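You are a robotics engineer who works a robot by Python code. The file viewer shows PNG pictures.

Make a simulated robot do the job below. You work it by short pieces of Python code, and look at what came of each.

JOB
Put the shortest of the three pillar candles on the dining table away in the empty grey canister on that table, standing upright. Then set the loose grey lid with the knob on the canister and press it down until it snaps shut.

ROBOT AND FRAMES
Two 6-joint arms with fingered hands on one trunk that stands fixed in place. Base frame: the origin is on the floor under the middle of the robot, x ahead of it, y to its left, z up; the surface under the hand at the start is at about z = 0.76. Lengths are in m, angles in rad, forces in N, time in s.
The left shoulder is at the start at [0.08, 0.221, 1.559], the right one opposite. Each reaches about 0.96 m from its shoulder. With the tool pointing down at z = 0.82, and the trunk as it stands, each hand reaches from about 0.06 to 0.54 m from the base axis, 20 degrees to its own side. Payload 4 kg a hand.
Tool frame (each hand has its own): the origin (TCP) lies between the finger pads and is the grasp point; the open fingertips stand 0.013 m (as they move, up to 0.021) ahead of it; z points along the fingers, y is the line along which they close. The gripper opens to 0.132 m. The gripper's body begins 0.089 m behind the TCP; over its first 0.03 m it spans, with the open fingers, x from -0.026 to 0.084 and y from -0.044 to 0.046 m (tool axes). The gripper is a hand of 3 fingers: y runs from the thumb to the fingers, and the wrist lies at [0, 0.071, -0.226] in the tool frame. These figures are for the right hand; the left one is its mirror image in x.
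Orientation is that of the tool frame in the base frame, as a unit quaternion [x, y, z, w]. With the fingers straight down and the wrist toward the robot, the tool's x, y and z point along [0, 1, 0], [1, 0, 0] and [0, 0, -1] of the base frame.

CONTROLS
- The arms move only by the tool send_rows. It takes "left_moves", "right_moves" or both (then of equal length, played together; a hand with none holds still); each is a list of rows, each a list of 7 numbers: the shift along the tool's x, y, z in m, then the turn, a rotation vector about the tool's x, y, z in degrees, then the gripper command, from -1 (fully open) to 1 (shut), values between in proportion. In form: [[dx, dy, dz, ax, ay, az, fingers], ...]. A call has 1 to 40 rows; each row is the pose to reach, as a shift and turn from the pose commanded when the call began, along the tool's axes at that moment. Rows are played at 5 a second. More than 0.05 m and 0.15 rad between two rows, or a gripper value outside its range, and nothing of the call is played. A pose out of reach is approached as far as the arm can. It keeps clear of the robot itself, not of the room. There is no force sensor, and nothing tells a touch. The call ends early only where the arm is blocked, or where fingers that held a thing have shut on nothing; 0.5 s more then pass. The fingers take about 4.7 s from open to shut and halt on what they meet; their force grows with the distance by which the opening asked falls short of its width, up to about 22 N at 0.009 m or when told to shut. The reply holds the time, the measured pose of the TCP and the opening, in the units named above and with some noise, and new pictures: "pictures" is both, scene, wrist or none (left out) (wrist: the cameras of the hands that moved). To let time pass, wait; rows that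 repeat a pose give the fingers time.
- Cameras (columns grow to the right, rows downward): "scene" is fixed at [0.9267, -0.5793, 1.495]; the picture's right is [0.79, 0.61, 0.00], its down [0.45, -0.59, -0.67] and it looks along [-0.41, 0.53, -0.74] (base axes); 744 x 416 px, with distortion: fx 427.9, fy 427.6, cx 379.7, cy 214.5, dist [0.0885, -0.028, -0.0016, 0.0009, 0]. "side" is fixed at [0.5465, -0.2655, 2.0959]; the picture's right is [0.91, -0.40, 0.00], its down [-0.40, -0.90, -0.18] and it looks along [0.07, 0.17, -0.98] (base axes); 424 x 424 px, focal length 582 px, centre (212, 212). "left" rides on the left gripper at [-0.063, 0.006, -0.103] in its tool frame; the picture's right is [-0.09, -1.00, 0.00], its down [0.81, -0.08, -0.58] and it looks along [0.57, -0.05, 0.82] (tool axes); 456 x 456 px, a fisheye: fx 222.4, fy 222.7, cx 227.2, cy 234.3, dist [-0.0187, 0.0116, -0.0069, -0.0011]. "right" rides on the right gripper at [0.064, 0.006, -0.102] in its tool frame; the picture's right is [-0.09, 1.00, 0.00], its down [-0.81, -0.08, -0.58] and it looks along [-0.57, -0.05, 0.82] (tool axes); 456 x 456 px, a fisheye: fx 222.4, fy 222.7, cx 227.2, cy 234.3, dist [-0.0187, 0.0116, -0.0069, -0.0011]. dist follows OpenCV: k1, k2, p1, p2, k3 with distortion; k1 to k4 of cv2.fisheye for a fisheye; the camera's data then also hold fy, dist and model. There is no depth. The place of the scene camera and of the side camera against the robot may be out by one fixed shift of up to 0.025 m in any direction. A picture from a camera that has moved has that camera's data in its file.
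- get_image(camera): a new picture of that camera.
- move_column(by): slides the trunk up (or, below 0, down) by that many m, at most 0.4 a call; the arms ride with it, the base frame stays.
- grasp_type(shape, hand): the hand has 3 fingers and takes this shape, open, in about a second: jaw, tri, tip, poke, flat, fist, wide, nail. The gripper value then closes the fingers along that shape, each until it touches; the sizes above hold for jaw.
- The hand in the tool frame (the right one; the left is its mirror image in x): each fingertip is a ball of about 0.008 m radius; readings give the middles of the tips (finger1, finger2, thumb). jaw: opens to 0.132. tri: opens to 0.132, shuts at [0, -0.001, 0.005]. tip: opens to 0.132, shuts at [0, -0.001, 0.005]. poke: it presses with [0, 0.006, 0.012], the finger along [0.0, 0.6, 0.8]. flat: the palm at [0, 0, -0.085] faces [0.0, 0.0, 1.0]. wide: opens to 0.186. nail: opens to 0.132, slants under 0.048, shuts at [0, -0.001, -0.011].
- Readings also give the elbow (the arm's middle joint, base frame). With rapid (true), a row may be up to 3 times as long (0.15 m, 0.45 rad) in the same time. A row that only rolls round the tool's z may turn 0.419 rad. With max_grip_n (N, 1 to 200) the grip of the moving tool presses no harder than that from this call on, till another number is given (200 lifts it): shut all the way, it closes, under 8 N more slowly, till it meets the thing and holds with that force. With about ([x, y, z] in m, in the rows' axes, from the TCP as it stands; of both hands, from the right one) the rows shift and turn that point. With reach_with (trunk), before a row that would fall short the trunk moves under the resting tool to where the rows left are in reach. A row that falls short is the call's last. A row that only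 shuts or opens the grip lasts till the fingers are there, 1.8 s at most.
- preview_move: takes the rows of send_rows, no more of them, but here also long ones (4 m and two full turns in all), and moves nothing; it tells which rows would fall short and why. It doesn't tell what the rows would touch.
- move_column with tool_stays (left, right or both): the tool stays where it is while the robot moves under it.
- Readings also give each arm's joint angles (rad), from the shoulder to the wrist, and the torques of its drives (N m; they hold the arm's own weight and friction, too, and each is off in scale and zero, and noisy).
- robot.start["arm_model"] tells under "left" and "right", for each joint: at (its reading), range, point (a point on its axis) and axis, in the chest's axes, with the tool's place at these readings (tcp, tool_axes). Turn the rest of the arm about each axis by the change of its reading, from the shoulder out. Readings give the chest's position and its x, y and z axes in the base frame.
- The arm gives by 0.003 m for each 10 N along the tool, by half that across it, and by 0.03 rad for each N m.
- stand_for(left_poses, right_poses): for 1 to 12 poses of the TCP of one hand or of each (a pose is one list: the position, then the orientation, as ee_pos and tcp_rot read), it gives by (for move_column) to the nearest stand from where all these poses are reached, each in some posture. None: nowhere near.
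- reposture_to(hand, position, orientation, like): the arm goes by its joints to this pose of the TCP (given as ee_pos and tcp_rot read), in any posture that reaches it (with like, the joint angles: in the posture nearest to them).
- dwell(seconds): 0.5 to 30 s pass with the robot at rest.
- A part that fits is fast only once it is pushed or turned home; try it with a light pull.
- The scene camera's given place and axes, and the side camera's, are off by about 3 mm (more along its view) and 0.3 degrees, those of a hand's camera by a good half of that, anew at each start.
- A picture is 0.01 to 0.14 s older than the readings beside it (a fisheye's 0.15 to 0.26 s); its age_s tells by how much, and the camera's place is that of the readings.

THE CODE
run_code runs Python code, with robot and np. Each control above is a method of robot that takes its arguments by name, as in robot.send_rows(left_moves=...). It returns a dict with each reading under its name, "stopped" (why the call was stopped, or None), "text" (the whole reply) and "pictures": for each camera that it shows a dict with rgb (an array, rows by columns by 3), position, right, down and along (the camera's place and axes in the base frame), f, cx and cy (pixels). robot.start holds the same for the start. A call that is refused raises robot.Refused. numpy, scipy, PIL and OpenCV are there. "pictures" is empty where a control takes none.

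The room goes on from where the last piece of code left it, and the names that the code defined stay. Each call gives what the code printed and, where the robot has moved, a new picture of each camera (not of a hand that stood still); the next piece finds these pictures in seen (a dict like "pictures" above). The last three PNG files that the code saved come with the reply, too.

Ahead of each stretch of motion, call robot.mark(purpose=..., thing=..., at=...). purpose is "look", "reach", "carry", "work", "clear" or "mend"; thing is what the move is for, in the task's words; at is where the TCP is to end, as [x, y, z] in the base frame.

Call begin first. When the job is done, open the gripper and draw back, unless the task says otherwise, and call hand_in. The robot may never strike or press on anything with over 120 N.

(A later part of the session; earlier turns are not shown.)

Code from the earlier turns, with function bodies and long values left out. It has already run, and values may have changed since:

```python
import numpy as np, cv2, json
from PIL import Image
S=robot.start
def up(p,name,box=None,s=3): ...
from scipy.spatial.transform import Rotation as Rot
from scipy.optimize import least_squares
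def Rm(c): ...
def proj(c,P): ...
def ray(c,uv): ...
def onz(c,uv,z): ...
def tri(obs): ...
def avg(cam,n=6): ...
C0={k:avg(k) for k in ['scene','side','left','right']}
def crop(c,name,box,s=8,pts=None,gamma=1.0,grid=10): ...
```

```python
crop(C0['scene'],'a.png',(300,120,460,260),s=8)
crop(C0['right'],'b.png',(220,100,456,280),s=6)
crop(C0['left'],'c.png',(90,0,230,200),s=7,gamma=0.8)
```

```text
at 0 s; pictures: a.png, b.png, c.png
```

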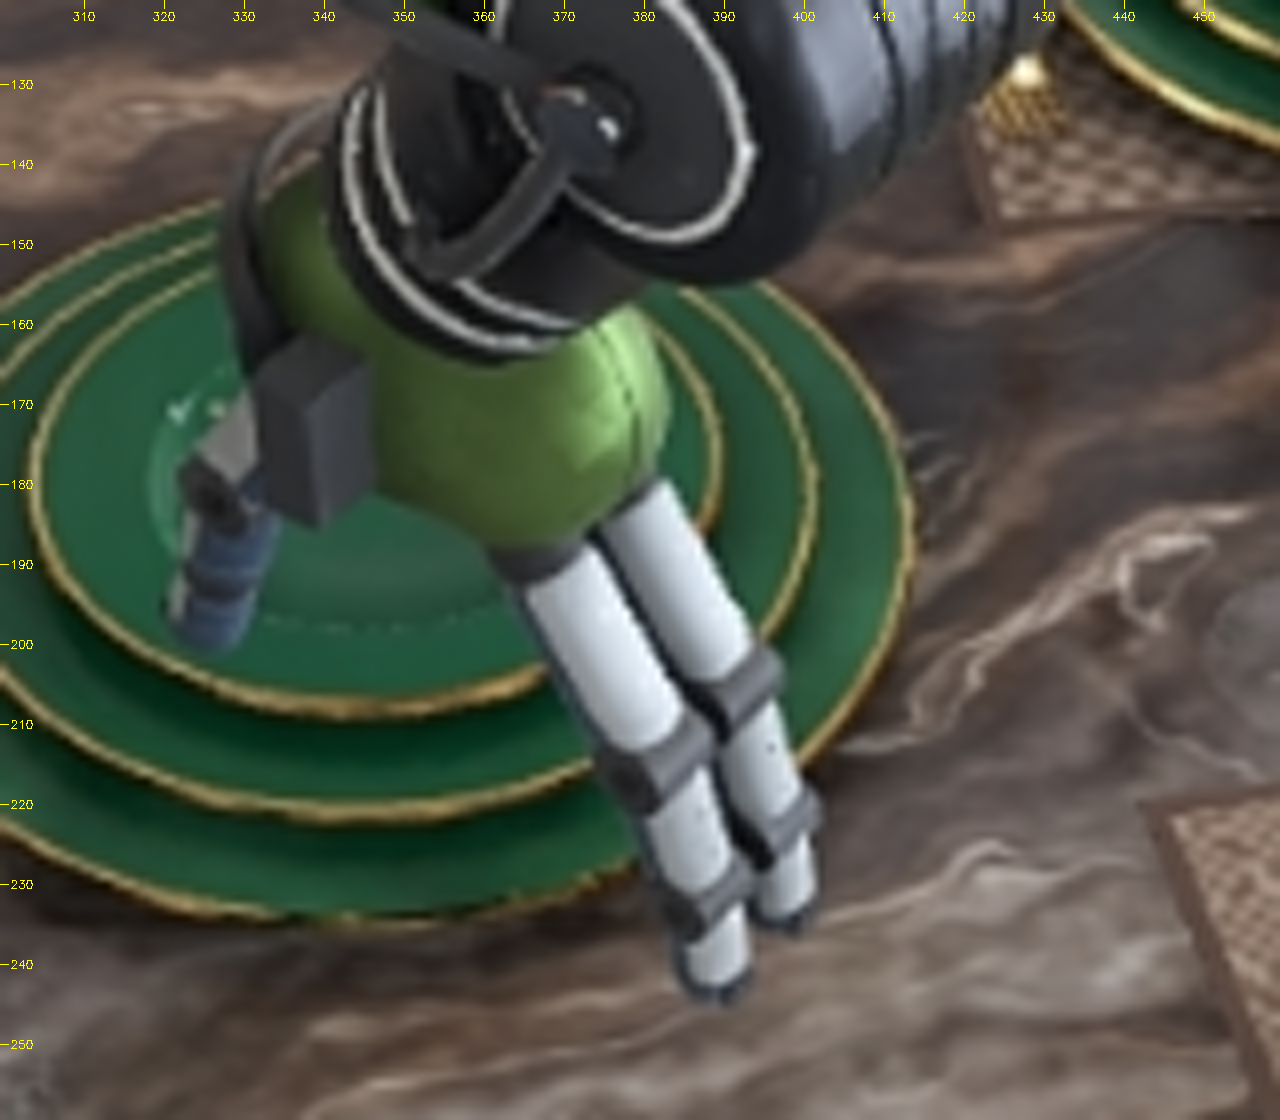

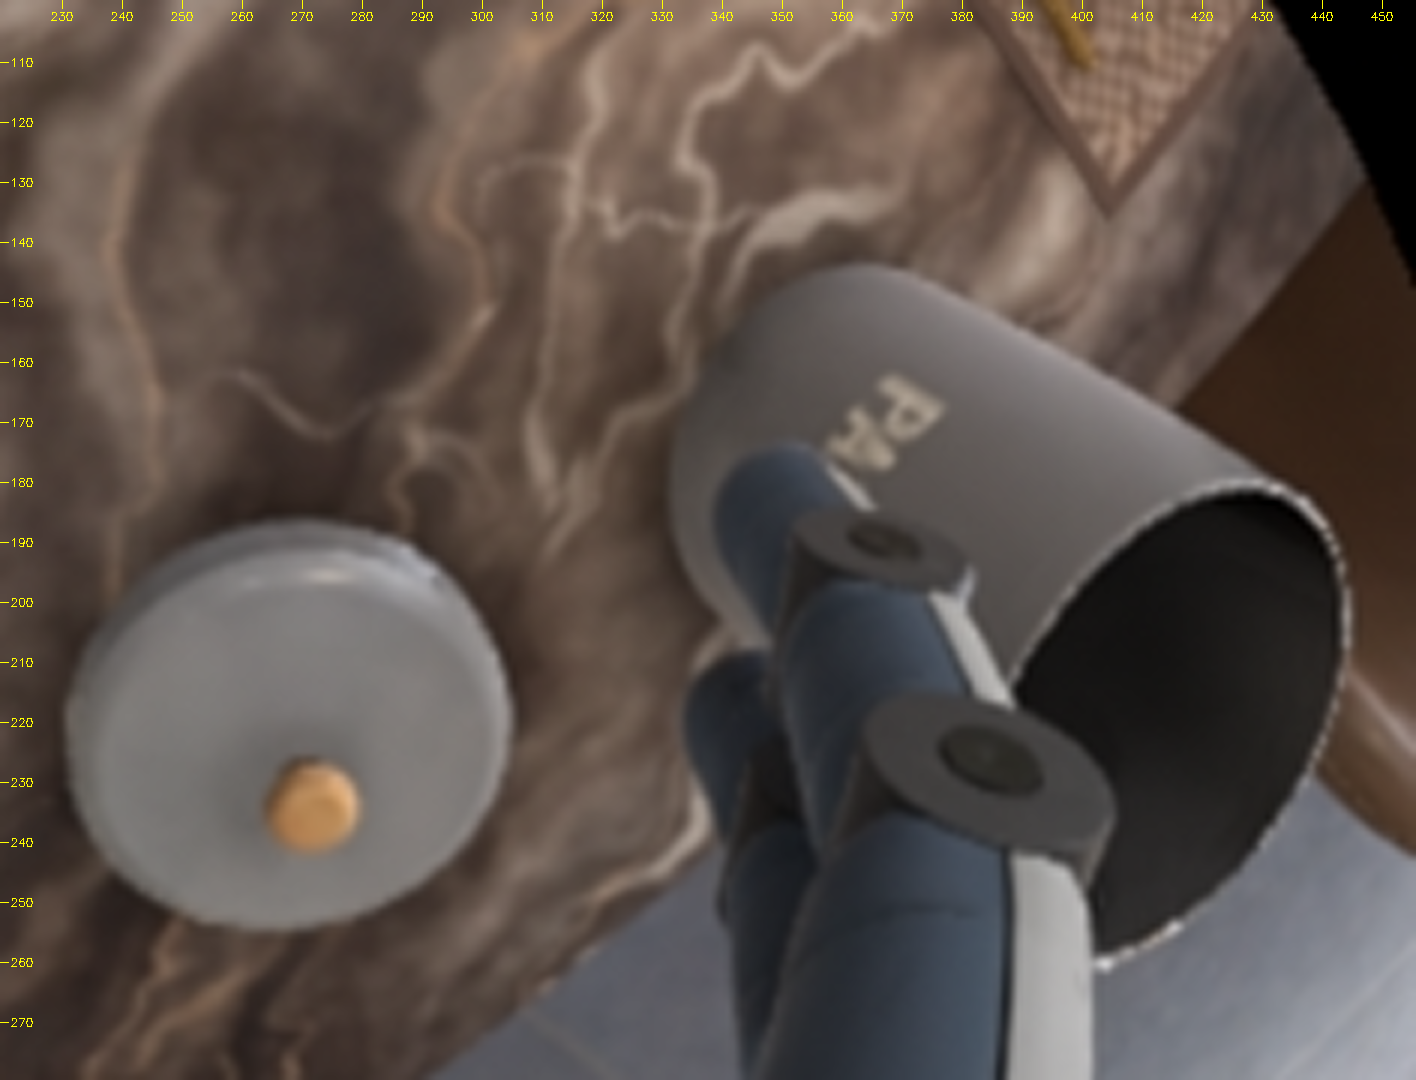

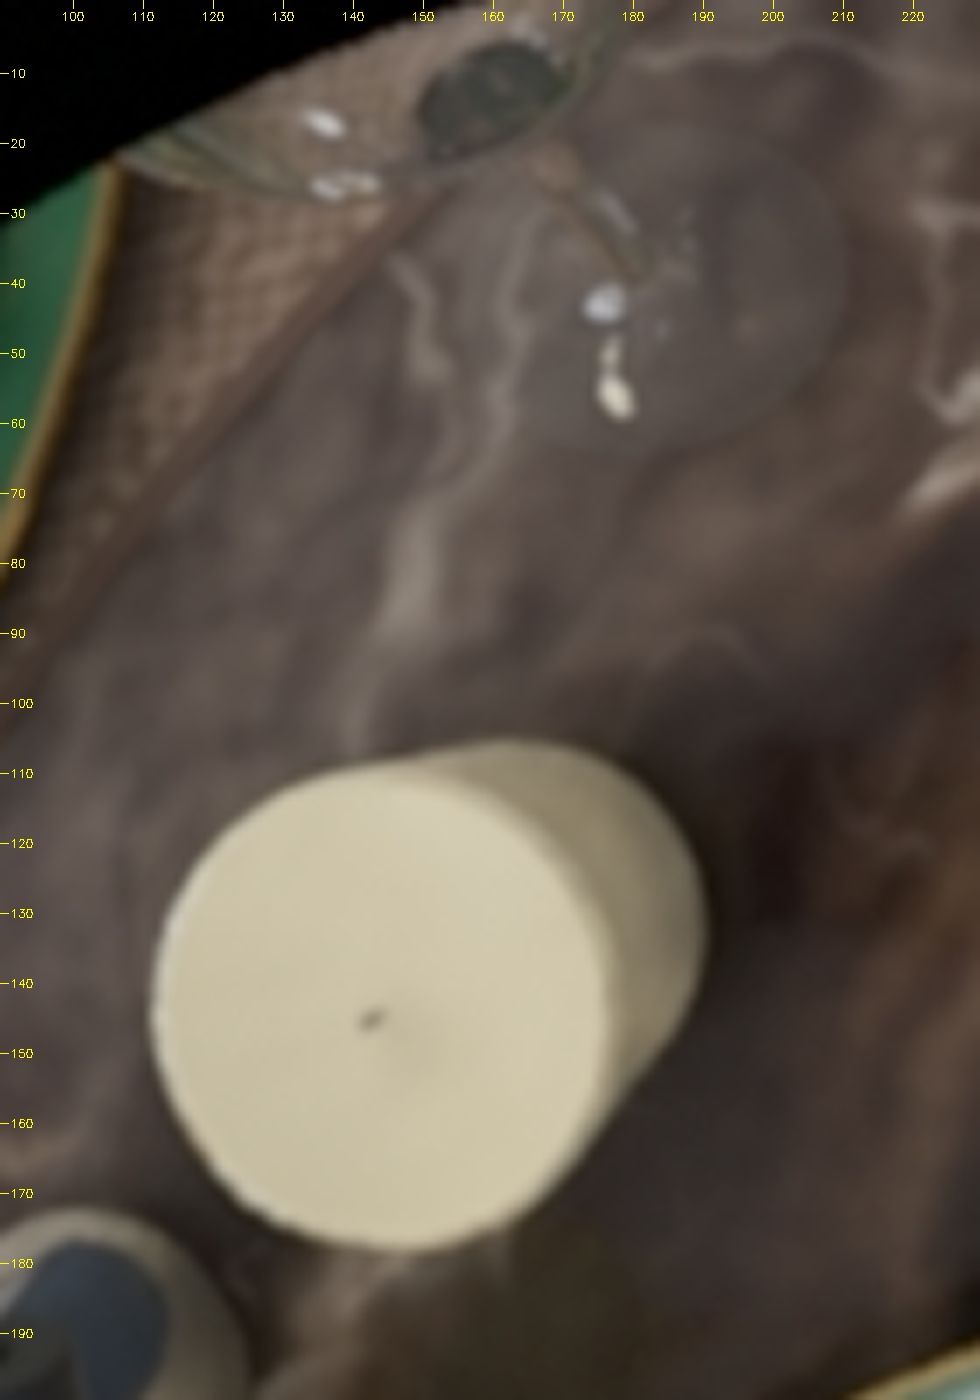

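```python
def pose(r,h): return np.array(r[h+'_ee_pos']),Rot.from_quat(r[h+'_tcp_rot'])
def tips(r,h):
    p,R=pose(r,h); return p+R.apply(np.array(r[h+'_fingertips']))
for h in ['left','right']:
    print(h,tips(S,h)); print(proj(C0['scene'],tips(S,h))); print(proj(C0['side'],tips(S,h)))
feat={
'knob':{'scene':(340.4,321.3),'side':(265.5,329.8),'right':(271.7,233.9)},
'm1':{'scene':(493.6,347.0),'side':(329.6,231.7),'right':(404.5,136.3)},
'spoon':{'scene':(496.5,324.5),'side':(316.3,218),'right':(400.5,110.5)},
'm2':{'scene':(441.8,220.0),'side':(204.3,192.8)},
'm3':{'scene':(422.5,148.7),'side':(105.3,151.8),'left':(319,138)},
'wick':{'scene':(503.4,152),'side':(179,100),'left':(142.6,145.3)},
'wickT':{'scene':(584,95),'side':(201.8,17.7),'left':(19.3,302)},
'm4':{'scene':(631.5,192),'side':(259,23.8),'left':(40.5,212)},
}
known=[('scene',tips(S,'right')[2],(325.5,196.5)),('scene',tips(S,'right')[1],(388.7,240.3)),('scene',tips(S,'right')[0],(397.3,232.3)),
('scene',tips(S,'left')[2],(453.5,88)),('side',tips(S,'left')[2],(104,105.5)),('scene',tips(S,'left')[0],(511,114)),('side',tips(S,'left')[0],(172,82))]
def adj(c,d):
    c=dict(c); R=Rot.from_rotvec(d[3:6]); c['position']=c['position']+d[:3]
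    for k in ['right','down','along']: c[k]=R.apply(c[k])
    return c
names=['scene','side','left','right']; fn=list(feat)
def unpack(x):
    sh=x[24:27]
    cs={n:adj(C0[n],x[6*i:6*i+6]+(np.r_[sh,0,0,0] if i<2 else 0)) for i,n in enumerate(names)}
    return cs,x[27:].reshape(-1,3)
def res(x):
    cs,P=unpack(x); r=[]
    for i in range(4):
        s=1 if i<2 else 0.55
        r+=list(x[6*i:6*i+3]/(0.003*s))+list(x[6*i+3:6*i+6]/(np.radians(0.3)*s))
    r+=list(x[24:27]/0.015)
    for f,p in zip(fn,P):
        for n,uv in feat[f].items(): r+=list((proj(cs[n],p)[0]-uv)/0.5)
    for n,p,uv in known: r+=list((proj(cs[n],p)[0]-uv)/0.8)
    return np.array(r)
x0=np.r_[np.zeros(27),np.concatenate([tri([(C0[n],uv) for n,uv in feat[f].items()])[0] for f in fn])]
s=least_squares(res,x0,x_scale=0.001); cs,P=unpack(s.x)
print(s.x[:24].reshape(4,6),s.x[24:27],s.cost)
for f,p in zip(fn,P): print(f,p)
print(np.round(s.fun,1))
xb=s.x.copy()
```

```text
left [[0.6743 0.2093 0.936 ]
 [0.6743 0.2334 0.9363]
 [0.5252 0.2207 0.938 ]]
[[509.1436 122.0379]
 [514.2618 116.6109]
 [452.4128  95.9619]]
[[176.5434  87.2526]
 [172.0548  77.3698]
 [108.8156 109.3197]]
right [[ 0.6755 -0.2092  0.938 ]
 [ 0.6748 -0.233   0.9373]
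 [ 0.5263 -0.2211  0.9383]]
[[395.414  241.2678]
 [386.4866 250.3663]
 [324.1642 205.6565]]
[[259.9553 268.4078]
 [264.6215 279.5844]
 [193.448  304.6548]]
[[-0.0002  0.0008 -0.0022 -0.0008  0.0014 -0.003 ]
 [ 0.0003 -0.0012  0.0017  0.0016 -0.0014 -0.0023]
 [-0.001  -0.0005 -0.0006 -0.0004 -0.0004  0.0024]
 [-0.0015 -0.0008  0.0011 -0.0006  0.0002 -0.0017]] [ 0.0026 -0.0094 -0.0127] 11.674825095830542
knob [ 0.6506 -0.3374  0.7979]
m1 [ 0.8809 -0.1978  0.7614]
spoon [ 0.8656 -0.157   0.7631]
m2 [0.6536 0.0013 0.7636]
m3 [0.4794 0.1889 0.7592]
wick [0.6831 0.2048 0.8386]
wickT [0.7828 0.2991 0.975 ]
m4 [0.9516 0.3383 0.7612]
[-0.1  0.3 -0.7 -0.2  0.3 -0.6  0.1 -0.4  0.6  0.3 -0.3 -0.4 -0.6 -0.3 -0.4 -0.1 -0.1  0.8 -0.9 -0.5  0.6 -0.2  0.1 -0.6  0.2 -0.6 -0.8  0.4  0.   0.6 -0.2
 -0.6  0.2 -0.2  0.1 -0.  -0.5 -0.1  0.2 -0.2  0.5 -0.6 -0.   0.5 -0.1  0.7 -0.1 -0.3  0.6  1.5  0.2 -1.4  0.1  0.1 -0.6  0.4 -0.4  0.6  0.6  0.3  0.2  0.1
 -0.5  0.2  0.1  0.1 -0.2 -1.5  0.5  1.1 -0.8 -0.2  0.6 -0.4  0.3 -0.5  0.6 -0.1 -0.7 -0.   0.1 -0.2 -0.7 -0.3 -0.5  0.1  0.8]
at 0 s; pictures: none, as the robot has not moved
```

```python
def circ(c,r,z,n=72,a0=0,a1=2*np.pi):
    a=np.linspace(a0,a1,n,endpoint=False); return np.c_[c[0]+r*np.cos(a),c[1]+r*np.sin(a),np.full(n,z)]
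def px(box,s,pts): 
    pts=np.array(pts,float); return (pts+0.5)/s-0.5+np.array(box[:2])
def fitcirc(obs,x0,fixz=None):
    def f(x):
        z=x[2] if fixz is None else fixz; r=[]
        for c,uv in obs:
            Q=proj(c,circ(x[:2],x[3],z,1440)); ctr=Q.mean(0)
            for p in uv:
                d=np.linalg.norm(Q-p,axis=1); i=d.argmin(); t=Q[(i+1)%len(Q)]-Q[i-1]; n=np.array([t[1],-t[0]]); n/=np.linalg.norm(n)
                r.append((p-Q[i])@n)
        return np.array(r)
    s=least_squares(f,x0,x_scale=0.001,diff_step=1e-4,loss='soft_l1'); return s.x,np.sqrt(np.mean(s.fun**2))
rim=[(cs['scene'],px((300,270),7,[(950,98),(1060,119),(1160,195),(1218,325),(1190,432),(1100,510),(1000,528),(880,503),(780,420),(732,295),(760,200),(850,120)])),
(cs['side'],px((225,215),8,[(780,238),(910,288),(987,440),(940,580),(790,653),(630,575),(580,450),(620,312),(690,258)])),
(cs['right'],px((220,100),6,[(1015,678),(1080,582),(1160,510),(1240,486),(1310,515),(1346,620),(1320,750),(1250,865),(1175,930),(1105,963)]))]
print('rim',fitcirc(rim,[0.8,-0.28,0.88,0.053]))
bot=[(cs['scene'],px((300,270),7,[(715,610),(760,700),(850,767),(950,785),(1050,753),(1115,680)])),
(cs['side'],px((225,215),8,[(517,520),(550,600),(620,657),(700,674)])),
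(cs['right'],px((220,100),6,[(850,263),(780,290),(700,370),(668,470),(690,580)]))]
print('bot',fitcirc(bot,[0.8,-0.28,0.76,0.053]))
inb=[(cs['scene'],px((300,270),7,[(785,415),(850,380),(940,380),(1020,408),(1110,490)])),
(cs['side'],px((225,215),8,[(680,300),(770,315),(850,390),(880,480),(865,570)]))]
print('inbot',fitcirc(inb,[0.8,-0.28,0.76,0.053]))
ct=[(cs['scene'],px((440,70),7,[(430,513),(520,537),(560,595),(530,643),(470,655),(390,635),(345,590)])),
(cs['side'],px((90,0),7,[(630,600),(710,632),(740,705),(700,785),(630,808),(550,778),(516,705),(550,630)])),
(cs['left'],px((90,0),7,[(152,1020),(180,895),(260,803),(360,765),(200,1155),(290,1228),(400,1250),(520,1212)]))]
print('ctop',fitcirc(ct,[0.68,0.2,0.83,0.036]))
cb=[(cs['scene'],px((440,70),7,[(302,755),(340,798),(420,818),(480,800),(505,770)])),
(cs['side'],px((90,0),7,[(535,820),(570,865),(625,885)])),
(cs['left'],px((90,0),7,[(520,740),(600,758),(670,820),(708,920),(690,1010)]))]
print('cbot',fitcirc(cb,[0.68,0.2,0.76,0.036]))
tt=[(cs['scene'],px((440,70),7,[(980,120),(1080,145),(1145,210),(1060,265),(940,238),(880,175),(910,133)])),
(cs['side'],px((90,0),7,[(790,14),(880,50),(916,135),(870,225),(790,250),(700,215),(660,130),(700,48)]))]
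print('talltop',fitcirc(tt,[0.78,0.3,0.97,0.036]))
mt=[(cs['scene'],px((440,70),7,[(680,215),(710,177),(790,164),(860,182),(720,262),(800,283)])),
(cs['left'],px((0,0),3,[(335,845),(380,858),(415,895),(420,935),(375,950)]))]
print('midtop',fitcirc(mt,[0.73,0.35,0.9,0.036]))
fl=[(cs['scene'],px((440,70),7,[(290,308),(350,325),(383,375),(205,385),(225,330),(300,440)])),
(cs['side'],px((90,0),7,[(715,832),(775,858),(798,915),(770,978),(712,1000),(650,975),(630,915),(655,855)]))]
print('flute',fitcirc(fl,[0.67,0.09,0.95,0.025]))
print('flute base',onz(cs['scene'],px((440,70),7,[(178,922),(75,915),(280,935)]),0.76),onz(cs['left'],px((90,0),7,[(660,290),(850,270)]),0.76))
```

```text
rim (array([ 0.7995, -0.271 ,  0.8951,  0.0523]), np.float64(0.3364962635271011))
bot (array([ 0.7988, -0.2712,  0.7621,  0.0526]), np.float64(0.27158334608486234))
inbot (array([ 0.7993, -0.2709,  0.7627,  0.0525]), np.float64(0.2575040219321516))
ctop (array([0.6838, 0.2049, 0.8364, 0.036 ]), np.float64(0.32005302175658573))
cbot (array([0.683 , 0.2052, 0.7631, 0.0361]), np.float64(0.28308023299679225))
talltop (array([0.784 , 0.3   , 0.9702, 0.0376]), np.float64(0.3327724947678476))
midtop (array([0.7166, 0.3533, 0.9072, 0.035 ]), np.float64(0.8702496227047896))
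flute (array([0.6644, 0.0814, 0.9833, 0.0248]), np.float64(0.7964613557169268))
flute base [[0.6636 0.086  0.76  ]
 [0.6347 0.0682 0.76  ]
 [0.6933 0.101  0.76  ]] [[0.6645 0.0821 0.76  ]
 [0.6323 0.0777 0.76  ]]
at 0 s; pictures: none, as the robot has not moved
```

```python
AM=S['arm_model']
def fk(h,q,chest,cax=None):
    m=AM[h]; R=np.eye(3); t=np.zeros(3); pts=[]; axs=[]
    for i in range(7):
        p=np.array(m['point'][i]); a=np.array(m['axis'][i],float)
        pts.append(R@p+t); axs.append(R@a)
        if np.linalg.norm(a)>0:
            Ri=Rot.from_rotvec(a/np.linalg.norm(a)*(q[i]-m['at'][i])).as_matrix()
            t=t+R@(p-Ri@p); R=R@Ri
    A=np.array(S['chest axes'] if cax is None else cax).T
    tcp=A@(R@np.array(m['tcp'])+t)+chest
    T=A@R@np.array(m['tool_axes']).T
    return tcp,Rot.from_matrix(T),np.array(pts)@A.T+chest,np.array(axs)@A.T
ch0=np.array(S['chest position'])
for h in ['left','right']:
    p,R,pts,ax=fk(h,S[h+'_joint angles'],ch0); print(p,R.as_quat(),pts[3],pts[5])
def ik(h,p,R,chest,q0):
    idx=[0,1,3,4,5,6]; rg=np.array(AM[h]['range'])[idx]
    def f(x):
        q=np.zeros(7); q[idx]=x; a,b,_,_=fk(h,q,chest); return np.r_[a-[0,0,0.005]-p,0.3*(b*R.inv()).as_rotvec()]
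    s=least_squares(f,np.clip(np.array(q0)[idx],rg[:,0]+1e-4,rg[:,1]-1e-4),bounds=(rg[:,0],rg[:,1]))
    q=np.zeros(7); q[idx]=s.x; return q,np.linalg.norm(s.fun)
def Rdown(psi):
    a=np.radians(psi); y=np.array([np.cos(a),np.sin(a),0]); z=np.array([0,0,-1.]); return Rot.from_matrix(np.c_[np.cross(y,z),y,z])
CAND=np.array([0.6835,0.205]); CAN=np.array([0.7993,-0.271]); LID=np.array([0.6506,-0.3374])
for dz in [-0.26,-0.3,-0.34]:
    print('dz',dz)
    for nm,p,psi in [('cand',[*CAND,0.84],-120),('candup',[*CAND,1.1],-120),('canup',[*CAN,1.0],-140),('can',[*CAN,0.85],-140),('can',[*CAN,0.85],-150),('lid',[*LID,0.80],-140),('lid',[*LID,0.80],-150)]:
        q,e=ik('right',np.array(p),Rdown(psi),ch0+[0,0,dz],[0,1,0,0.6,0.5,-1,2]); q2,e2=ik('right',np.array(p),Rdown(psi),ch0+[0,0,dz],[0,1,0,0.6,-0.5,-1,-2])
        if e2<e: q,e=q2,e2
        pts=fk('right',q,ch0+[0,0,dz])[2]
        print(nm,psi,q,round(e,4),'elbow',pts[3],'wrist',pts[5])
print(robot.stand_for(right_poses=[[*CAND,0.84,*Rdown(-120).as_quat()],[*CAND,1.1,*Rdown(-120).as_quat()],[*CAN,0.85,*Rdown(-145).as_quat()],[*LID,0.8,*Rdown(-145).as_quat()]])['text'])
print('box',tri([(cs['scene'],(338,175)),(cs['side'],(234,301))]))
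print('table edge',onz(cs['scene'],[(262,103),(245,205),(228,385),(245,415),(400,402),(740,355),(420,74),(600,51)],0.761))
print('table edge side',onz(cs['side'],[(300,405),(350,265),(415,55),(120,370)],0.761))
```

```text
[0.596  0.2198 0.9448] [0.7071 0.7071 0.0007 0.0007] [0.3441 0.2198 1.2912] [0.6663 0.2199 1.1705]
[ 0.5963 -0.2219  0.9454] [0.7071 0.7071 0.0007 0.0007] [ 0.3441 -0.2218  1.2912] [ 0.6666 -0.2218  1.1712]
dz -0.26
cand -120 [-0.5716  1.007   0.      0.4969  0.3851 -0.9001  2.519 ] 0.0 elbow [ 0.3632 -0.0394  1.1314] wrist [0.6481 0.1438 1.0706]
candup -120 [-0.5716  1.1792  0.      0.9178  0.3005 -1.4611  2.7318] 0.0 elbow [ 0.3833 -0.0265  1.1917] wrist [0.6481 0.1438 1.3306]
canup -140 [ 0.1411  1.0278  0.      0.9247  0.5022 -1.4573  2.373 ] 0.0 elbow [ 0.4169 -0.2697  1.1385] wrist [ 0.7451 -0.3164  1.2306]
can -140 [ 0.1411  0.9665  0.      0.6065  0.5576 -1.1287  2.1744] 0.0 elbow [ 0.4065 -0.2682  1.1179] wrist [ 0.7451 -0.3164  1.0807]
can -150 [ 0.1276  0.9151  0.      0.7066  0.4576 -1.0795  2.3849] 0.0 elbow [ 0.3974 -0.2626  1.1012] wrist [ 0.7381 -0.3063  1.0806]
lid -140 [ 0.3019  0.4611  0.      1.3657  0.578  -1.4282  2.1759] 0.0 elbow [ 0.2714 -0.2815  0.9808] wrist [ 0.5964 -0.3828  1.0307]
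lid -150 [ 0.2877  0.4336  0.      1.4092  0.4982 -1.3483  2.3432] 0.0 elbow [ 0.2637 -0.2763  0.9754] wrist [ 0.5894 -0.3727  1.0306]
dz -0.3
cand -120 [-0.5716  0.9767  0.      0.6738  0.3488 -1.0371  2.5827] 0.0 elbow [ 0.3588 -0.0422  1.0813] wrist [0.6481 0.1438 1.0706]
candup -120 [-0.5716  1.2497  0.      0.8933  0.2993 -1.505   2.7454] 0.0 elbow [ 0.3889 -0.0228  1.1774] wrist [0.6481 0.1438 1.3306]
canup -140 [ 0.1411  1.0762  0.      0.9476  0.4994 -1.5198  2.4073] 0.0 elbow [ 0.4242 -0.2708  1.1151] wrist [ 0.7451 -0.3164  1.2306]
can -140 [ 0.1411  0.9557  0.      0.744   0.5307 -1.2371  2.2452] 0.0 elbow [ 0.4045 -0.268   1.0744] wrist [ 0.7451 -0.3164  1.0806]
can -150 [ 0.1276  0.9148  0.      0.8235  0.434  -1.1848  2.4404] 0.0 elbow [ 0.3973 -0.2626  1.0611] wrist [ 0.7381 -0.3063  1.0806]
lid -140 [ 0.3019  0.4835  0.      1.4483  0.5724 -1.5164  2.2333] 0.0 elbow [ 0.2781 -0.2836  0.9454] wrist [ 0.5964 -0.3828  1.0307]
lid -150 [ 0.2877  0.4574  0.      1.4905  0.4893 -1.4408  2.3938] 0.0 elbow [ 0.271  -0.2785  0.9401] wrist [ 0.5894 -0.3727  1.0306]
dz -0.34
cand -120 [-0.5716  0.982   0.      0.7797  0.3295 -1.142   2.6245] 0.0 elbow [ 0.3596 -0.0417  1.0431] wrist [0.6481 0.1438 1.0706]
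candup -120 [-0.5716  1.3295  0.      0.8475  0.2988 -1.5375  2.7555] 0.0 elbow [ 0.3935 -0.0199  1.167 ] wrist [0.6481 0.1438 1.3306]
canup -140 [ 0.1411  1.1337  0.      0.9518  0.4987 -1.574   2.4368] 0.0 elbow [ 0.4319 -0.2718  1.0954] wrist [ 0.7451 -0.3164  1.2306]
can -140 [ 0.1411  0.9693  0.      0.8339  0.5154 -1.3269  2.2991] 0.0 elbow [ 0.407  -0.2683  1.0389] wrist [ 0.7451 -0.3164  1.0806]
can -150 [ 0.1276  0.9334  0.      0.9044  0.4194 -1.2753  2.484 ] 0.0 elbow [ 0.4009 -0.263   1.0271] wrist [ 0.738  -0.3063  1.0806]
lid -140 [ 0.3019  0.5164  0.      1.5159  0.5717 -1.6008  2.2876] 0.0 elbow [ 0.2879 -0.2867  0.9124] wrist [ 0.5964 -0.3828  1.0306]
lid -150 [ 0.2877  0.4916  0.      1.5572  0.4853 -1.53    2.4412] 0.0 elbow [ 0.2814 -0.2815  0.9071] wrist [ 0.5894 -0.3727  1.0306]
by: None
box (array([ 0.6002, -0.2579,  1.0582]), [np.float64(5.42424821451642e-05), np.float64(5.424248214503303e-05)])
table edge [[-0.0123  0.0743  0.761 ]
 [ 0.2664 -0.2326  0.761 ]
 [ 0.5629 -0.521   0.761 ]
 [ 0.6213 -0.5348  0.761 ]
 [ 0.8046 -0.3729  0.761 ]
 [ 1.207   0.0432  0.761 ]
 [ 0.2655  0.4917  0.761 ]
 [ 0.6678  0.9558  0.761 ]]
table edge side [[ 0.6538 -0.515   0.761 ]
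 [ 0.8894 -0.286   0.761 ]
 [ 1.2631  0.1087  0.761 ]
 [ 0.3238 -0.2877  0.761 ]]
at 0 s; pictures: scene, side
```

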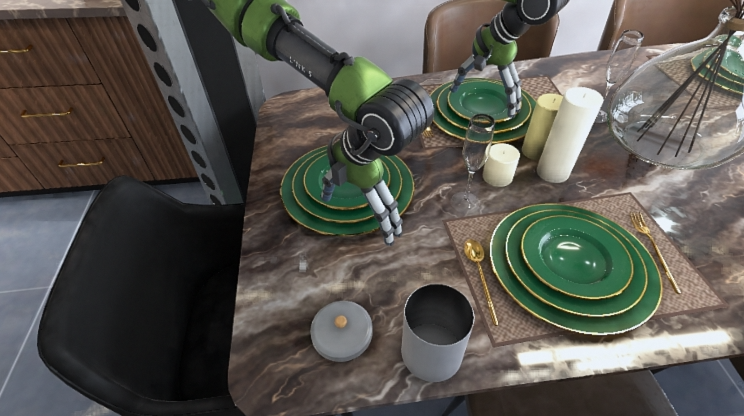

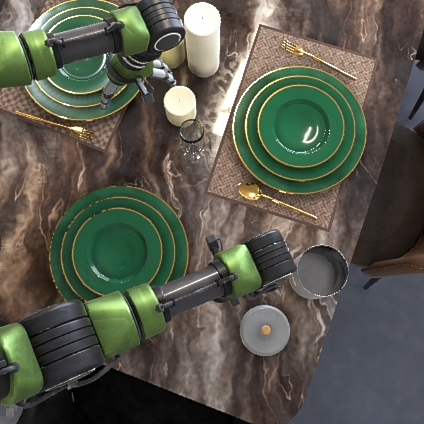

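```python
for nm,p in [('cand',[*CAND,0.84]),('candup',[*CAND,1.0]),('candup',[*CAND,1.1]),('can',[*CAN,0.85]),('canup',[*CAN,1.0]),('lid',[*LID,0.8])]:
    print(nm,p,[(psi,robot.stand_for(right_poses=[[*map(float,p),*Rdown(psi).as_quat()]])['by']) for psi in [0,-60,-90,-105,-120,-135,-150,-165,180,160]])
```

```text
cand [np.float64(0.6835), np.float64(0.205), 0.84] [(0, None), (-60, None), (-90, None), (-105, None), (-120, -0.5), (-135, -0.5), (-150, None), (-165, -0.5), (180, -0.5), (160, None)]
candup [np.float64(0.6835), np.float64(0.205), 1.0] [(0, None), (-60, None), (-90, None), (-105, None), (-120, -0.3), (-135, -0.3), (-150, None), (-165, -0.3), (180, -0.3), (160, None)]
candup [np.float64(0.6835), np.float64(0.205), 1.1] [(0, None), (-60, None), (-90, None), (-105, None), (-120, -0.2), (-135, -0.2), (-150, None), (-165, -0.2), (180, -0.2), (160, None)]
can [np.float64(0.7993), np.float64(-0.271), 0.85] [(0, None), (-60, None), (-90, None), (-105, None), (-120, None), (-135, -0.4), (-150, -0.4), (-165, -0.4), (180, None), (160, -0.4)]
canup [np.float64(0.7993), np.float64(-0.271), 1.0] [(0, None), (-60, None), (-90, None), (-105, None), (-120, None), (-135, -0.3), (-150, -0.3), (-165, -0.3), (180, None), (160, -0.3)]
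lid [np.float64(0.6506), np.float64(-0.3374), 0.8] [(0, None), (-60, None), (-90, -0.3), (-105, -0.4), (-120, -0.4), (-135, -0.4), (-150, -0.3), (-165, -0.3), (180, -0.3), (160, -0.3)]
at 0 s; pictures: scene, side
```

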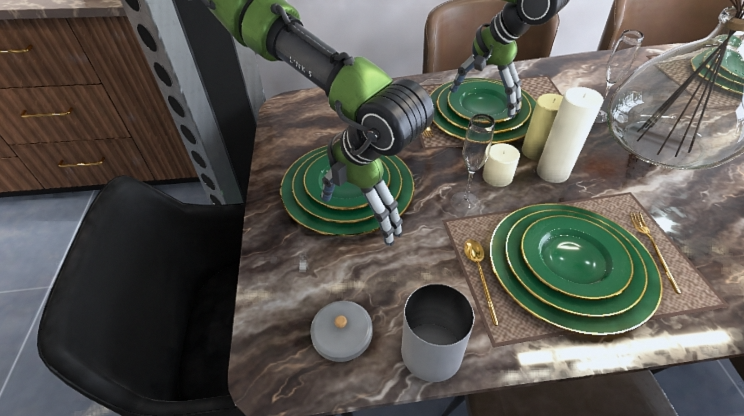

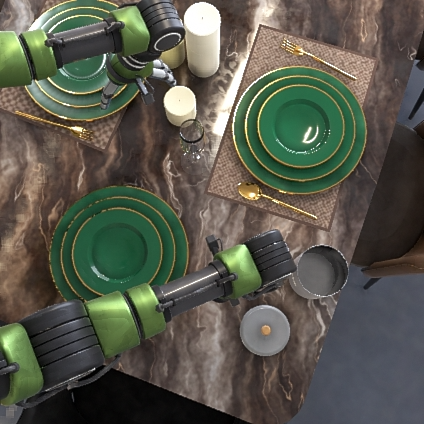

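```python
CMD={h:(np.array([0.6005,0.221*(1 if h=='left' else -1),0.942]),Rdown(0)) for h in ['left','right']}
def rows(h,poses,g,base=None):
    p0,R0=base or CMD[h]; out=[]
    gs=np.broadcast_to(g,len(poses))
    for (p,R),gg in zip(poses,gs):
        out.append([*map(float,R0.inv().apply(np.array(p)-p0)),*map(float,np.degrees((R0.inv()*R).as_rotvec())),float(gg)])
    return out
for z in [1.10,1.14,1.18,1.22,1.26]:
    r=robot.preview_move(right_moves=rows('right',[([0.55,-0.15,1.05],Rdown(-90)),([0.6,-0.221,1.2],Rdown(-150)),([0.08+0.739,-0.221,z],Rdown(-155.2))],-1))
    print(z,r['text'])
```

```text
1.1 right hand would fall short: row 1, 2, 3 (row 1: joint 5 at its end (1 is at the shoulder); short by 0.138 m and 1.553 rad; another posture of the arm reaches the last pose; with reach_with the robot looks for a place from which the rows are in reach)
right fingertips at the last pose, as now bent (base frame): [[0.755, -0.263, 1.097], [0.745, -0.241, 1.097], [0.885, -0.189, 1.098]]
1.14 right hand would fall short: row 1, 2, 3 (row 1: joint 5 at its end (1 is at the shoulder); short by 0.138 m and 1.553 rad; another posture of the arm reaches the last pose; with reach_with the robot looks for a place from which the rows are in reach)
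right fingertips at the last pose, as now bent (base frame): [[0.755, -0.263, 1.137], [0.745, -0.241, 1.137], [0.885, -0.189, 1.138]]
1.18 right hand would fall short: row 1, 2, 3 (row 1: joint 5 at its end (1 is at the shoulder); short by 0.138 m and 1.553 rad; another posture of the arm reaches the last pose; with reach_with the robot looks for a place from which the rows are in reach)
right fingertips at the last pose, as now bent (base frame): [[0.755, -0.263, 1.177], [0.745, -0.241, 1.177], [0.885, -0.189, 1.178]]
1.22 right hand would fall short: row 1, 2, 3 (row 1: joint 5 at its end (1 is at the shoulder); short by 0.138 m and 1.553 rad; another posture of the arm reaches the last pose; with reach_with the robot looks for a place from which the rows are in reach)
right fingertips at the last pose, as now bent (base frame): [[0.755, -0.263, 1.217], [0.745, -0.241, 1.217], [0.885, -0.189, 1.218]]
1.26 right hand would fall short: row 1, 2, 3 (row 1: joint 5 at its end (1 is at the shoulder); short by 0.138 m and 1.553 rad; another posture of the arm reaches the last pose; with reach_with the robot looks for a place from which the rows are in reach)
right fingertips at the last pose, as now bent (base frame): [[0.755, -0.263, 1.257], [0.745, -0.241, 1.257], [0.885, -0.189, 1.258]]
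at 0 s; pictures: scene, side
```

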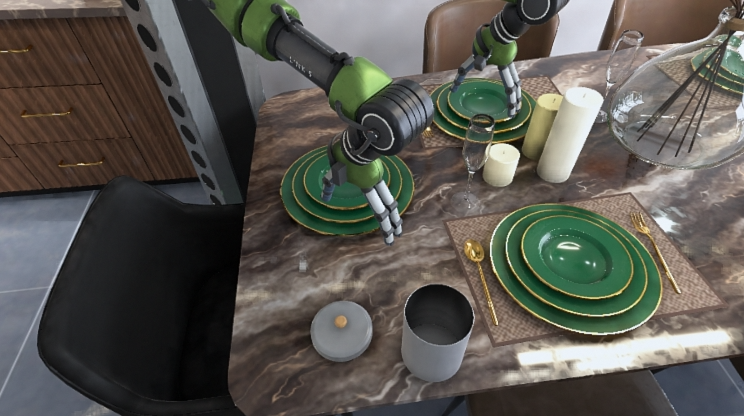

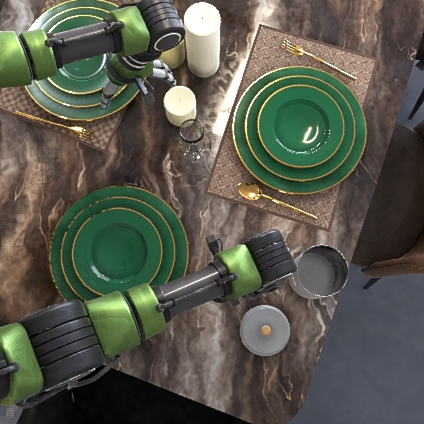

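```python
OBS={'flute':(0.664,0.083,0.030,0.986),'tall':(0.784,0.300,0.038,0.98),'mid':(0.7166,0.353,0.036,0.915),'can':(*CAN,0.053,0.896),
     'flute2':(*onz(cs['scene'],[(599,116)],0.761)[0,:2],0.032,0.986),'plateR':(*onz(cs['side'],[(119,254)],0.79)[0,:2],0.16,0.82),
     'plateL':(*onz(cs['side'],[(85,58)],0.79)[0,:2],0.16,0.82),'plateF':(*onz(cs['side'],[(300,128)],0.79)[0,:2],0.16,0.82),
     'vase':(*onz(cs['scene'],[(684,108)],0.88)[0,:2],0.17,1.2)}
print(OBS)
def body(h,q,chest,w=0.1,load=False):
    p,R,pts,ax=fk(h,q,chest); o=np.array([0.003,0,-0.004]); p=p+o; pts=pts+o
    T=lambda *v:p+R.apply(np.array(v)*([1,1,1] if h=='right' else [-1,1,1]))
    caps=[('upper',pts[1],pts[3],0.065),('fore',pts[3],pts[4],0.065),('fore',pts[4],pts[5],0.05),('wrist',pts[5],pts[5],0.068),('flange',pts[5],T(0,0,-0.14),0.045),
          ('palm',T(0,0,-0.11),T(0,0,-0.11),0.049),('cam',T(0.07,0.006,-0.108),T(0.04,0,-0.13),0.024),('box',T(-0.037,0,-0.116),T(-0.037,0,-0.116),0.022),
          ('thumb',T(0,-0.038,-0.09),T(0,-w/2-0.008,0.012),0.012),('f1',T(0.012,0.038,-0.09),T(0.012,w/2+0.008,0.012),0.012),('f2',T(-0.012,0.038,-0.09),T(-0.012,w/2+0.008,0.012),0.012)]
    if load: caps.append(('load',T(0,0,0.0375),T(0,0,0.0375),0.052))
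    N=[];P=[];Rr=[]
    for n,a,b,r in caps:
        for t in np.linspace(0,1,max(1,int(np.linalg.norm(b-a)/0.012)+1)): N.append(n);P.append(a+(b-a)*t);Rr.append(r)
    return N,np.array(P),np.array(Rr)
def clear(B,skip=()):
    N,P,Rr=B; out=[]
    for k,(x,y,r,z) in OBS.items():
        if k in skip: continue
        d=np.hypot(np.maximum(np.hypot(P[:,0]-x,P[:,1]-y)-r,0),np.maximum(P[:,2]-z,0))-Rr; i=d.argmin(); out.append((round(float(d[i]),3),k,N[i]))
    return sorted(out)[:3]
def armgap(A,B): return float((np.linalg.norm(A[1][:,None]-B[1][None],axis=2)-A[2][:,None]-B[2][None]).min())
for dz in [-0.27,-0.30]:
  for psi in [-100,-110,-120,-130,-165,-180]:
    ch=ch0+[0,0,dz]
    q,e=ik('right',np.array([*CAND,0.838]),Rdown(psi),ch,[0,1,0,0.6,0.5,-1,2] if psi>-150 else [0,1,0,0.6,-0.3,-1,-2.6]); print(dz,psi,q,round(e,4),clear(body('right',q,ch)))
for ql in [[0.55,0.75,0,1.45,0,-1.95,0],[0.6,0.75,0,1.6,0,-1.95,0],[0.6,0.85,0,1.3,0,-1.95,0]]:
    p,R,pts,_=fk('left',ql,ch0+[0,0,-0.28]); print(p,R.apply([0,0,1]),pts[3],pts[5],clear(body('left',ql,ch0+[0,0,-0.28],0.132)))
for z in [0.7,0.8,0.9,1.0]: print('chairs',z,onz(cs['scene'],[(435,8),(555,20),(120,177),(40,345)],z).tolist())
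```

```text
{'flute': (0.664, 0.083, 0.03, 0.986), 'tall': (0.784, 0.3, 0.038, 0.98), 'mid': (0.7166, 0.353, 0.036, 0.915), 'can': (np.float64(0.7993), np.float64(-0.271), 0.053, 0.896), 'flute2': (np.float64(0.7917870382550354), np.float64(0.5947908763628278), 0.032, 0.986), 'plateR': (np.float64(0.4216734510206944), np.float64(-0.05449052948713165), 0.16, 0.82), 'plateL': (np.float64(0.525225005045387), np.float64(0.4124995643619091), 0.16, 0.82), 'plateF': (np.float64(0.9180063598022489), np.float64(0.04717030717536563), 0.16, 0.82), 'vase': (np.float64(0.9569241689892982), np.float64(0.5390151771984026), 0.17, 1.2)}
-0.27 -100 [-0.5435  1.1591  0.      0.2118  0.6295 -0.9616  2.0282] 0.0038 [(0.014, 'flute', 'wrist'), (0.047, 'mid', 'thumb'), (0.048, 'tall', 'thumb')]
-0.27 -110 [-0.5563  1.0624  0.      0.4091  0.5084 -0.953   2.288 ] 0.0 [(0.015, 'flute', 'wrist'), (0.038, 'tall', 'thumb'), (0.046, 'mid', 'thumb')]
-0.27 -120 [-0.5716  0.9958  0.      0.5427  0.3752 -0.9323  2.5351] 0.0 [(0.017, 'flute', 'wrist'), (0.032, 'tall', 'thumb'), (0.05, 'mid', 'thumb')]
-0.27 -130 [-0.5886  0.9621  0.      0.6092  0.2308 -0.9062  2.7775] 0.0 [(0.021, 'flute', 'wrist'), (0.029, 'tall', 'thumb'), (0.056, 'mid', 'thumb')]
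-0.27 -165 [-0.6517  0.9781  0.      0.5776 -0.3123 -0.9196 -2.6434] 0.0 [(0.009, 'flute', 'cam'), (0.04, 'tall', 'thumb'), (0.063, 'plateL', 'f2')]
-0.27 -180 [-0.6752  1.0682  0.      0.3971 -0.5157 -0.9525 -2.274 ] 0.0 [(0.001, 'flute', 'cam'), (0.049, 'tall', 'palm'), (0.05, 'plateL', 'f2')]
-0.3 -100 [-0.5432  1.0994  0.      0.4227  0.5766 -1.0931  2.1309] 0.0 [(0.014, 'flute', 'wrist'), (0.045, 'mid', 'thumb'), (0.045, 'tall', 'thumb')]
-0.3 -110 [-0.5563  1.0211  0.      0.5801  0.47   -1.0676  2.36  ] 0.0 [(0.015, 'flute', 'wrist'), (0.038, 'tall', 'thumb'), (0.046, 'mid', 'thumb')]
-0.3 -120 [-0.5716  0.9771  0.      0.6672  0.3501 -1.0312  2.5803] 0.0 [(0.017, 'flute', 'wrist'), (0.032, 'tall', 'thumb'), (0.05, 'mid', 'thumb')]
-0.3 -130 [-0.5886  0.9509  0.      0.7184  0.2154 -1.0018  2.8041] 0.0 [(0.021, 'flute', 'wrist'), (0.029, 'tall', 'thumb'), (0.056, 'mid', 'thumb')]
-0.3 -165 [-0.6517  0.9636  0.      0.6935 -0.2916 -1.0165 -2.68  ] 0.0 [(0.009, 'flute', 'cam'), (0.04, 'tall', 'thumb'), (0.063, 'plateL', 'f2')]
-0.3 -180 [-0.6752  1.0243  0.      0.5736 -0.476  -1.0692 -2.3484] 0.0 [(0.001, 'flute', 'cam'), (0.049, 'tall', 'palm'), (0.05, 'plateL', 'f2')]
[0.697  0.5983 1.0128] [ 0.6925  0.4246 -0.5832] [0.3211 0.3679 1.0312] [0.5759 0.5242 1.2018] [(0.037, 'vase', 'f1'), (0.065, 'flute2', 'f1'), (0.125, 'plateL', 'thumb')]
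[0.6754 0.6275 1.0789] [ 0.7348  0.5027 -0.4553] [0.3134 0.3798 1.0312] [0.5362 0.5323 1.2446] [(0.075, 'vase', 'f1'), (0.091, 'flute2', 'thumb'), (0.148, 'plateL', 'upper')]
[0.6954 0.6411 1.0203] [ 0.6455  0.4416 -0.6231] [0.3328 0.393  1.0607] [0.5861 0.5664 1.2162] [(0.058, 'vase', 'f1'), (0.081, 'flute2', 'f1'), (0.148, 'plateL', 'thumb')]
chairs 0.7 [[-0.033737402005075134, 1.057325695138219, 0.6999999999999998], [0.4172500458931294, 1.2344719514760787, 0.7], [-0.12088502101788534, -0.32941253531134096, 0.7000000000000001], [0.1931145144020061, -0.671016509234295, 0.7000000000000001]]
chairs 0.8 [[0.08969518189789027, 0.8464295220324178, 0.8], [0.48287153197600946, 1.0008677859386979, 0.8], [0.013718826189672573, -0.36254575766320657, 0.8], [0.28746744566451976, -0.6603602628454533, 0.8]]
chairs 0.9 [[0.21312776580085535, 0.6355333489266173, 0.9], [0.5484930180588894, 0.7672636204013175, 0.9], [0.14832267339723038, -0.3956789800150722, 0.9], [0.3818203769270333, -0.6497040164566118, 0.9]]
chairs 1.0 [[0.33656034970382054, 0.4246371758208165, 1.0], [0.6141145041417694, 0.5336594548639368, 1.0], [0.2829265206047882, -0.42881220236693784, 1.0], [0.4761733081895468, -0.6390477700677702, 1.0]]
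at 0 s; pictures: none, as the robot has not moved
```

```python
def drawbody(c,B,name,s=2):
    im=cv2.resize(np.asarray(c['rgb']).astype(np.uint8),None,fx=s,fy=s,interpolation=cv2.INTER_CUBIC)
    for BB in B:
      for n,p,r in list(zip(*BB)):
        if n in('upper','fore') and np.random.rand()<0.7: continue
        u=proj(c,p)[0]; rr=np.linalg.norm(proj(c,p+r*c['right'])[0]-u)
        if np.abs(u).max()<3000 and rr<500: cv2.circle(im,(int(u[0]*s),int(u[1]*s)),int(rr*s),(255,0,0),1)
    Image.fromarray(im).save(name)
B=[body(h,S[h+'_joint angles'],ch0,0.132) for h in ['left','right']]
drawbody(cs['scene'],B,'a.png'); drawbody(cs['side'],B,'b.png',3)
def ease(n,a=0.25):
    t=np.linspace(0,1,2001); v=np.minimum(1,np.minimum(t,1-t)/a); v=0.5-0.5*np.cos(np.pi*v); v=0.15+v; s=np.cumsum(v); s=(s-s[0])/(s[-1]-s[0])
    return np.interp(np.arange(1,n+1)/n,t,s)
def jpath(h,q0,q1,chest,n,start,end=None):
    q0=np.array(q0,float);q1=np.array(q1,float)
    a0,b0,_,_=fk(h,q0,chest); a1,b1,_,_=fk(h,q1,chest); end=end or (a1,b1); out=[];qs=[]
    for s in ease(n):
        q=q0+(q1-q0)*s; a,b,_,_=fk(h,q,chest)
        a=a+(1-s)*(start[0]-a0)+s*(end[0]-a1); b=Rot.from_rotvec((1-s)*(start[1]*b0.inv()).as_rotvec()+s*(end[1]*b1.inv()).as_rotvec())*b
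        out.append((a,b)); qs.append(q)
    return out,qs
def steps(h,poses):
    P=[CMD[h]]+list(poses); return max(np.linalg.norm(np.array(a[0])-b[0]) for a,b in zip(P,P[1:])),max((a[1].inv()*b[1]).magnitude() for a,b in zip(P,P[1:]))
PSI=-122
W=(np.array([*CAND,1.18]),Rdown(PSI))
qW,e=ik('right',*W,ch0,[0,1,0,0.6,0.5,-1,2]); print(qW,e)
ql=[0.55,0.5,0,1.8,0,-1.97,0]
n=22
PR,QR=jpath('right',S['right_joint angles'],qW,ch0,n,CMD['right'],W)
PL,QL=jpath('left',S['left_joint angles'],ql,ch0,n-5,CMD['left']); PL+=[PL[-1]]*5; QL+=[QL[-1]]*5
for (p,R),q,(pl,Rl),q2 in zip(PR,QR,PL,QL):
    A=body('right',q,ch0,0.132);Bb=body('left',q2,ch0,0.132)
    print(p,R.apply([0,0,1]).round(2),clear(A)[0],'|',pl,clear(Bb)[0],round(armgap(A,Bb),3))
print(steps('right',PR),steps('left',PL),clear(body('left',ql,ch0+[0,0,-0.29],0.132)))
print(robot.preview_move(right_moves=rows('right',PR,-1),left_moves=rows('left',PL,-1))['text'])
```

```text
[-0.5748  0.9767  0.      0.7902  0.305  -1.1352  2.6655] 1.5163037025295115e-09
[ 0.6043 -0.2199  0.9432] [ 0.01 -0.01 -1.  ] (0.071, 'can', 'f2') | [0.6043 0.2246 0.9446] (0.065, 'flute', 'cam') 0.255
[ 0.6113 -0.2176  0.9455] [ 0.03 -0.04 -1.  ] (0.067, 'can', 'f2') | [0.6124 0.2329 0.9505] (0.063, 'tall', 'f2') 0.259
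[ 0.6233 -0.2133  0.95  ] [ 0.07 -0.08 -0.99] (0.063, 'can', 'f2') | [0.6262 0.2485 0.9619] (0.042, 'tall', 'f2') 0.267
[ 0.64   -0.2061  0.9577] [ 0.12 -0.13 -0.98] (0.063, 'can', 'f2') | [0.6431 0.2708 0.9788] (0.019, 'tall', 'f2') 0.277
[ 0.6591 -0.1957  0.9686] [ 0.17 -0.2  -0.97] (0.072, 'can', 'f2') | [0.6586 0.2962 0.9988] (0.014, 'tall', 'f1') 0.288
[ 0.6771 -0.1827  0.9816] [ 0.22 -0.26 -0.94] (0.088, 'can', 'f1') | [0.6711 0.3227 1.0204] (0.039, 'tall', 'f1') 0.299
[ 0.6926 -0.1677  0.9956] [ 0.25 -0.32 -0.92] (0.107, 'can', 'f1') | [0.6806 0.35   1.0437] (0.07, 'tall', 'f1') 0.309
[ 0.7052 -0.1507  1.0101] [ 0.27 -0.36 -0.89] (0.127, 'can', 'f1') | [0.6867 0.3778 1.0683] (0.061, 'vase', 'f2') 0.307
[ 0.7151 -0.1316  1.0247] [ 0.28 -0.4  -0.87] (0.131, 'flute', 'thumb') | [0.6896 0.4056 1.0942] (0.046, 'vase', 'f2') 0.305
[ 0.7222 -0.1104  1.0392] [ 0.27 -0.43 -0.86] (0.108, 'flute', 'thumb') | [0.689  0.4333 1.1212] (0.038, 'vase', 'f2') 0.303
[ 0.7268 -0.087   1.0533] [ 0.26 -0.45 -0.86] (0.086, 'flute', 'thumb') | [0.6851 0.4604 1.1491] (0.035, 'vase', 'f1') 0.3
[ 0.7289 -0.0614  1.0671] [ 0.24 -0.45 -0.86] (0.067, 'flute', 'thumb') | [0.6778 0.4866 1.1779] (0.041, 'vase', 'f1') 0.297
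[ 0.7289 -0.0334  1.0805] [ 0.22 -0.44 -0.87] (0.058, 'flute', 'thumb') | [0.6672 0.5116 1.2072] (0.068, 'vase', 'f1') 0.293
[ 0.7268 -0.0031  1.0938] [ 0.19 -0.41 -0.89] (0.063, 'flute', 'thumb') | [0.6545 0.5333 1.2347] (0.102, 'vase', 'f1') 0.289
[0.7228 0.0295 1.107 ] [ 0.15 -0.37 -0.91] (0.08, 'flute', 'thumb') | [0.6435 0.5483 1.255 ] (0.128, 'vase', 'f1') 0.283
[0.7171 0.0643 1.1207] [ 0.12 -0.32 -0.94] (0.104, 'flute', 'thumb') | [0.6368 0.5561 1.2663] (0.144, 'vase', 'f1') 0.276
[0.7098 0.1011 1.1351] [ 0.09 -0.25 -0.96] (0.134, 'flute', 'thumb') | [0.6337 0.5595 1.2713] (0.151, 'vase', 'f1') 0.268
[0.7017 0.1368 1.1497] [ 0.06 -0.17 -0.98] (0.149, 'flute', 'f2') | [0.6337 0.5595 1.2713] (0.151, 'vase', 'f1') 0.243
[0.6942 0.1665 1.1623] [ 0.03 -0.1  -0.99] (0.158, 'flute', 'f2') | [0.6337 0.5595 1.2713] (0.151, 'vase', 'f1') 0.221
[0.6886 0.187  1.1715] [ 0.01 -0.05 -1.  ] (0.166, 'flute', 'f1') | [0.6337 0.5595 1.2713] (0.151, 'vase', 'f1') 0.207
[0.6853 0.1987 1.177 ] [ 0.01 -0.02 -1.  ] (0.17, 'flute', 'f1') | [0.6337 0.5595 1.2713] (0.151, 'vase', 'f1') 0.197
[0.6835 0.205  1.18  ] [-0.  0. -1.] (0.172, 'flute', 'f1') | [0.6337 0.5595 1.2713] (0.151, 'vase', 'f1') 0.192
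(np.float64(0.040175478267157574), 0.14410756720888726) (np.float64(0.03992327191717515), 0.0876349087711534) [(0.076, 'plateL', 'thumb'), (0.079, 'flute2', 'f1'), (0.093, 'vase', 'f1')]
every row is in reach
left fingertips at the last pose, as now bent (base frame): [[0.674, 0.571, 1.333], [0.661, 0.592, 1.333], [0.601, 0.541, 1.206]]
right fingertips at the last pose, as now bent (base frame): [[0.652, 0.136, 1.177], [0.632, 0.149, 1.177], [0.721, 0.269, 1.178]]
at 0 s; pictures: scene, side, a.png, b.png
```

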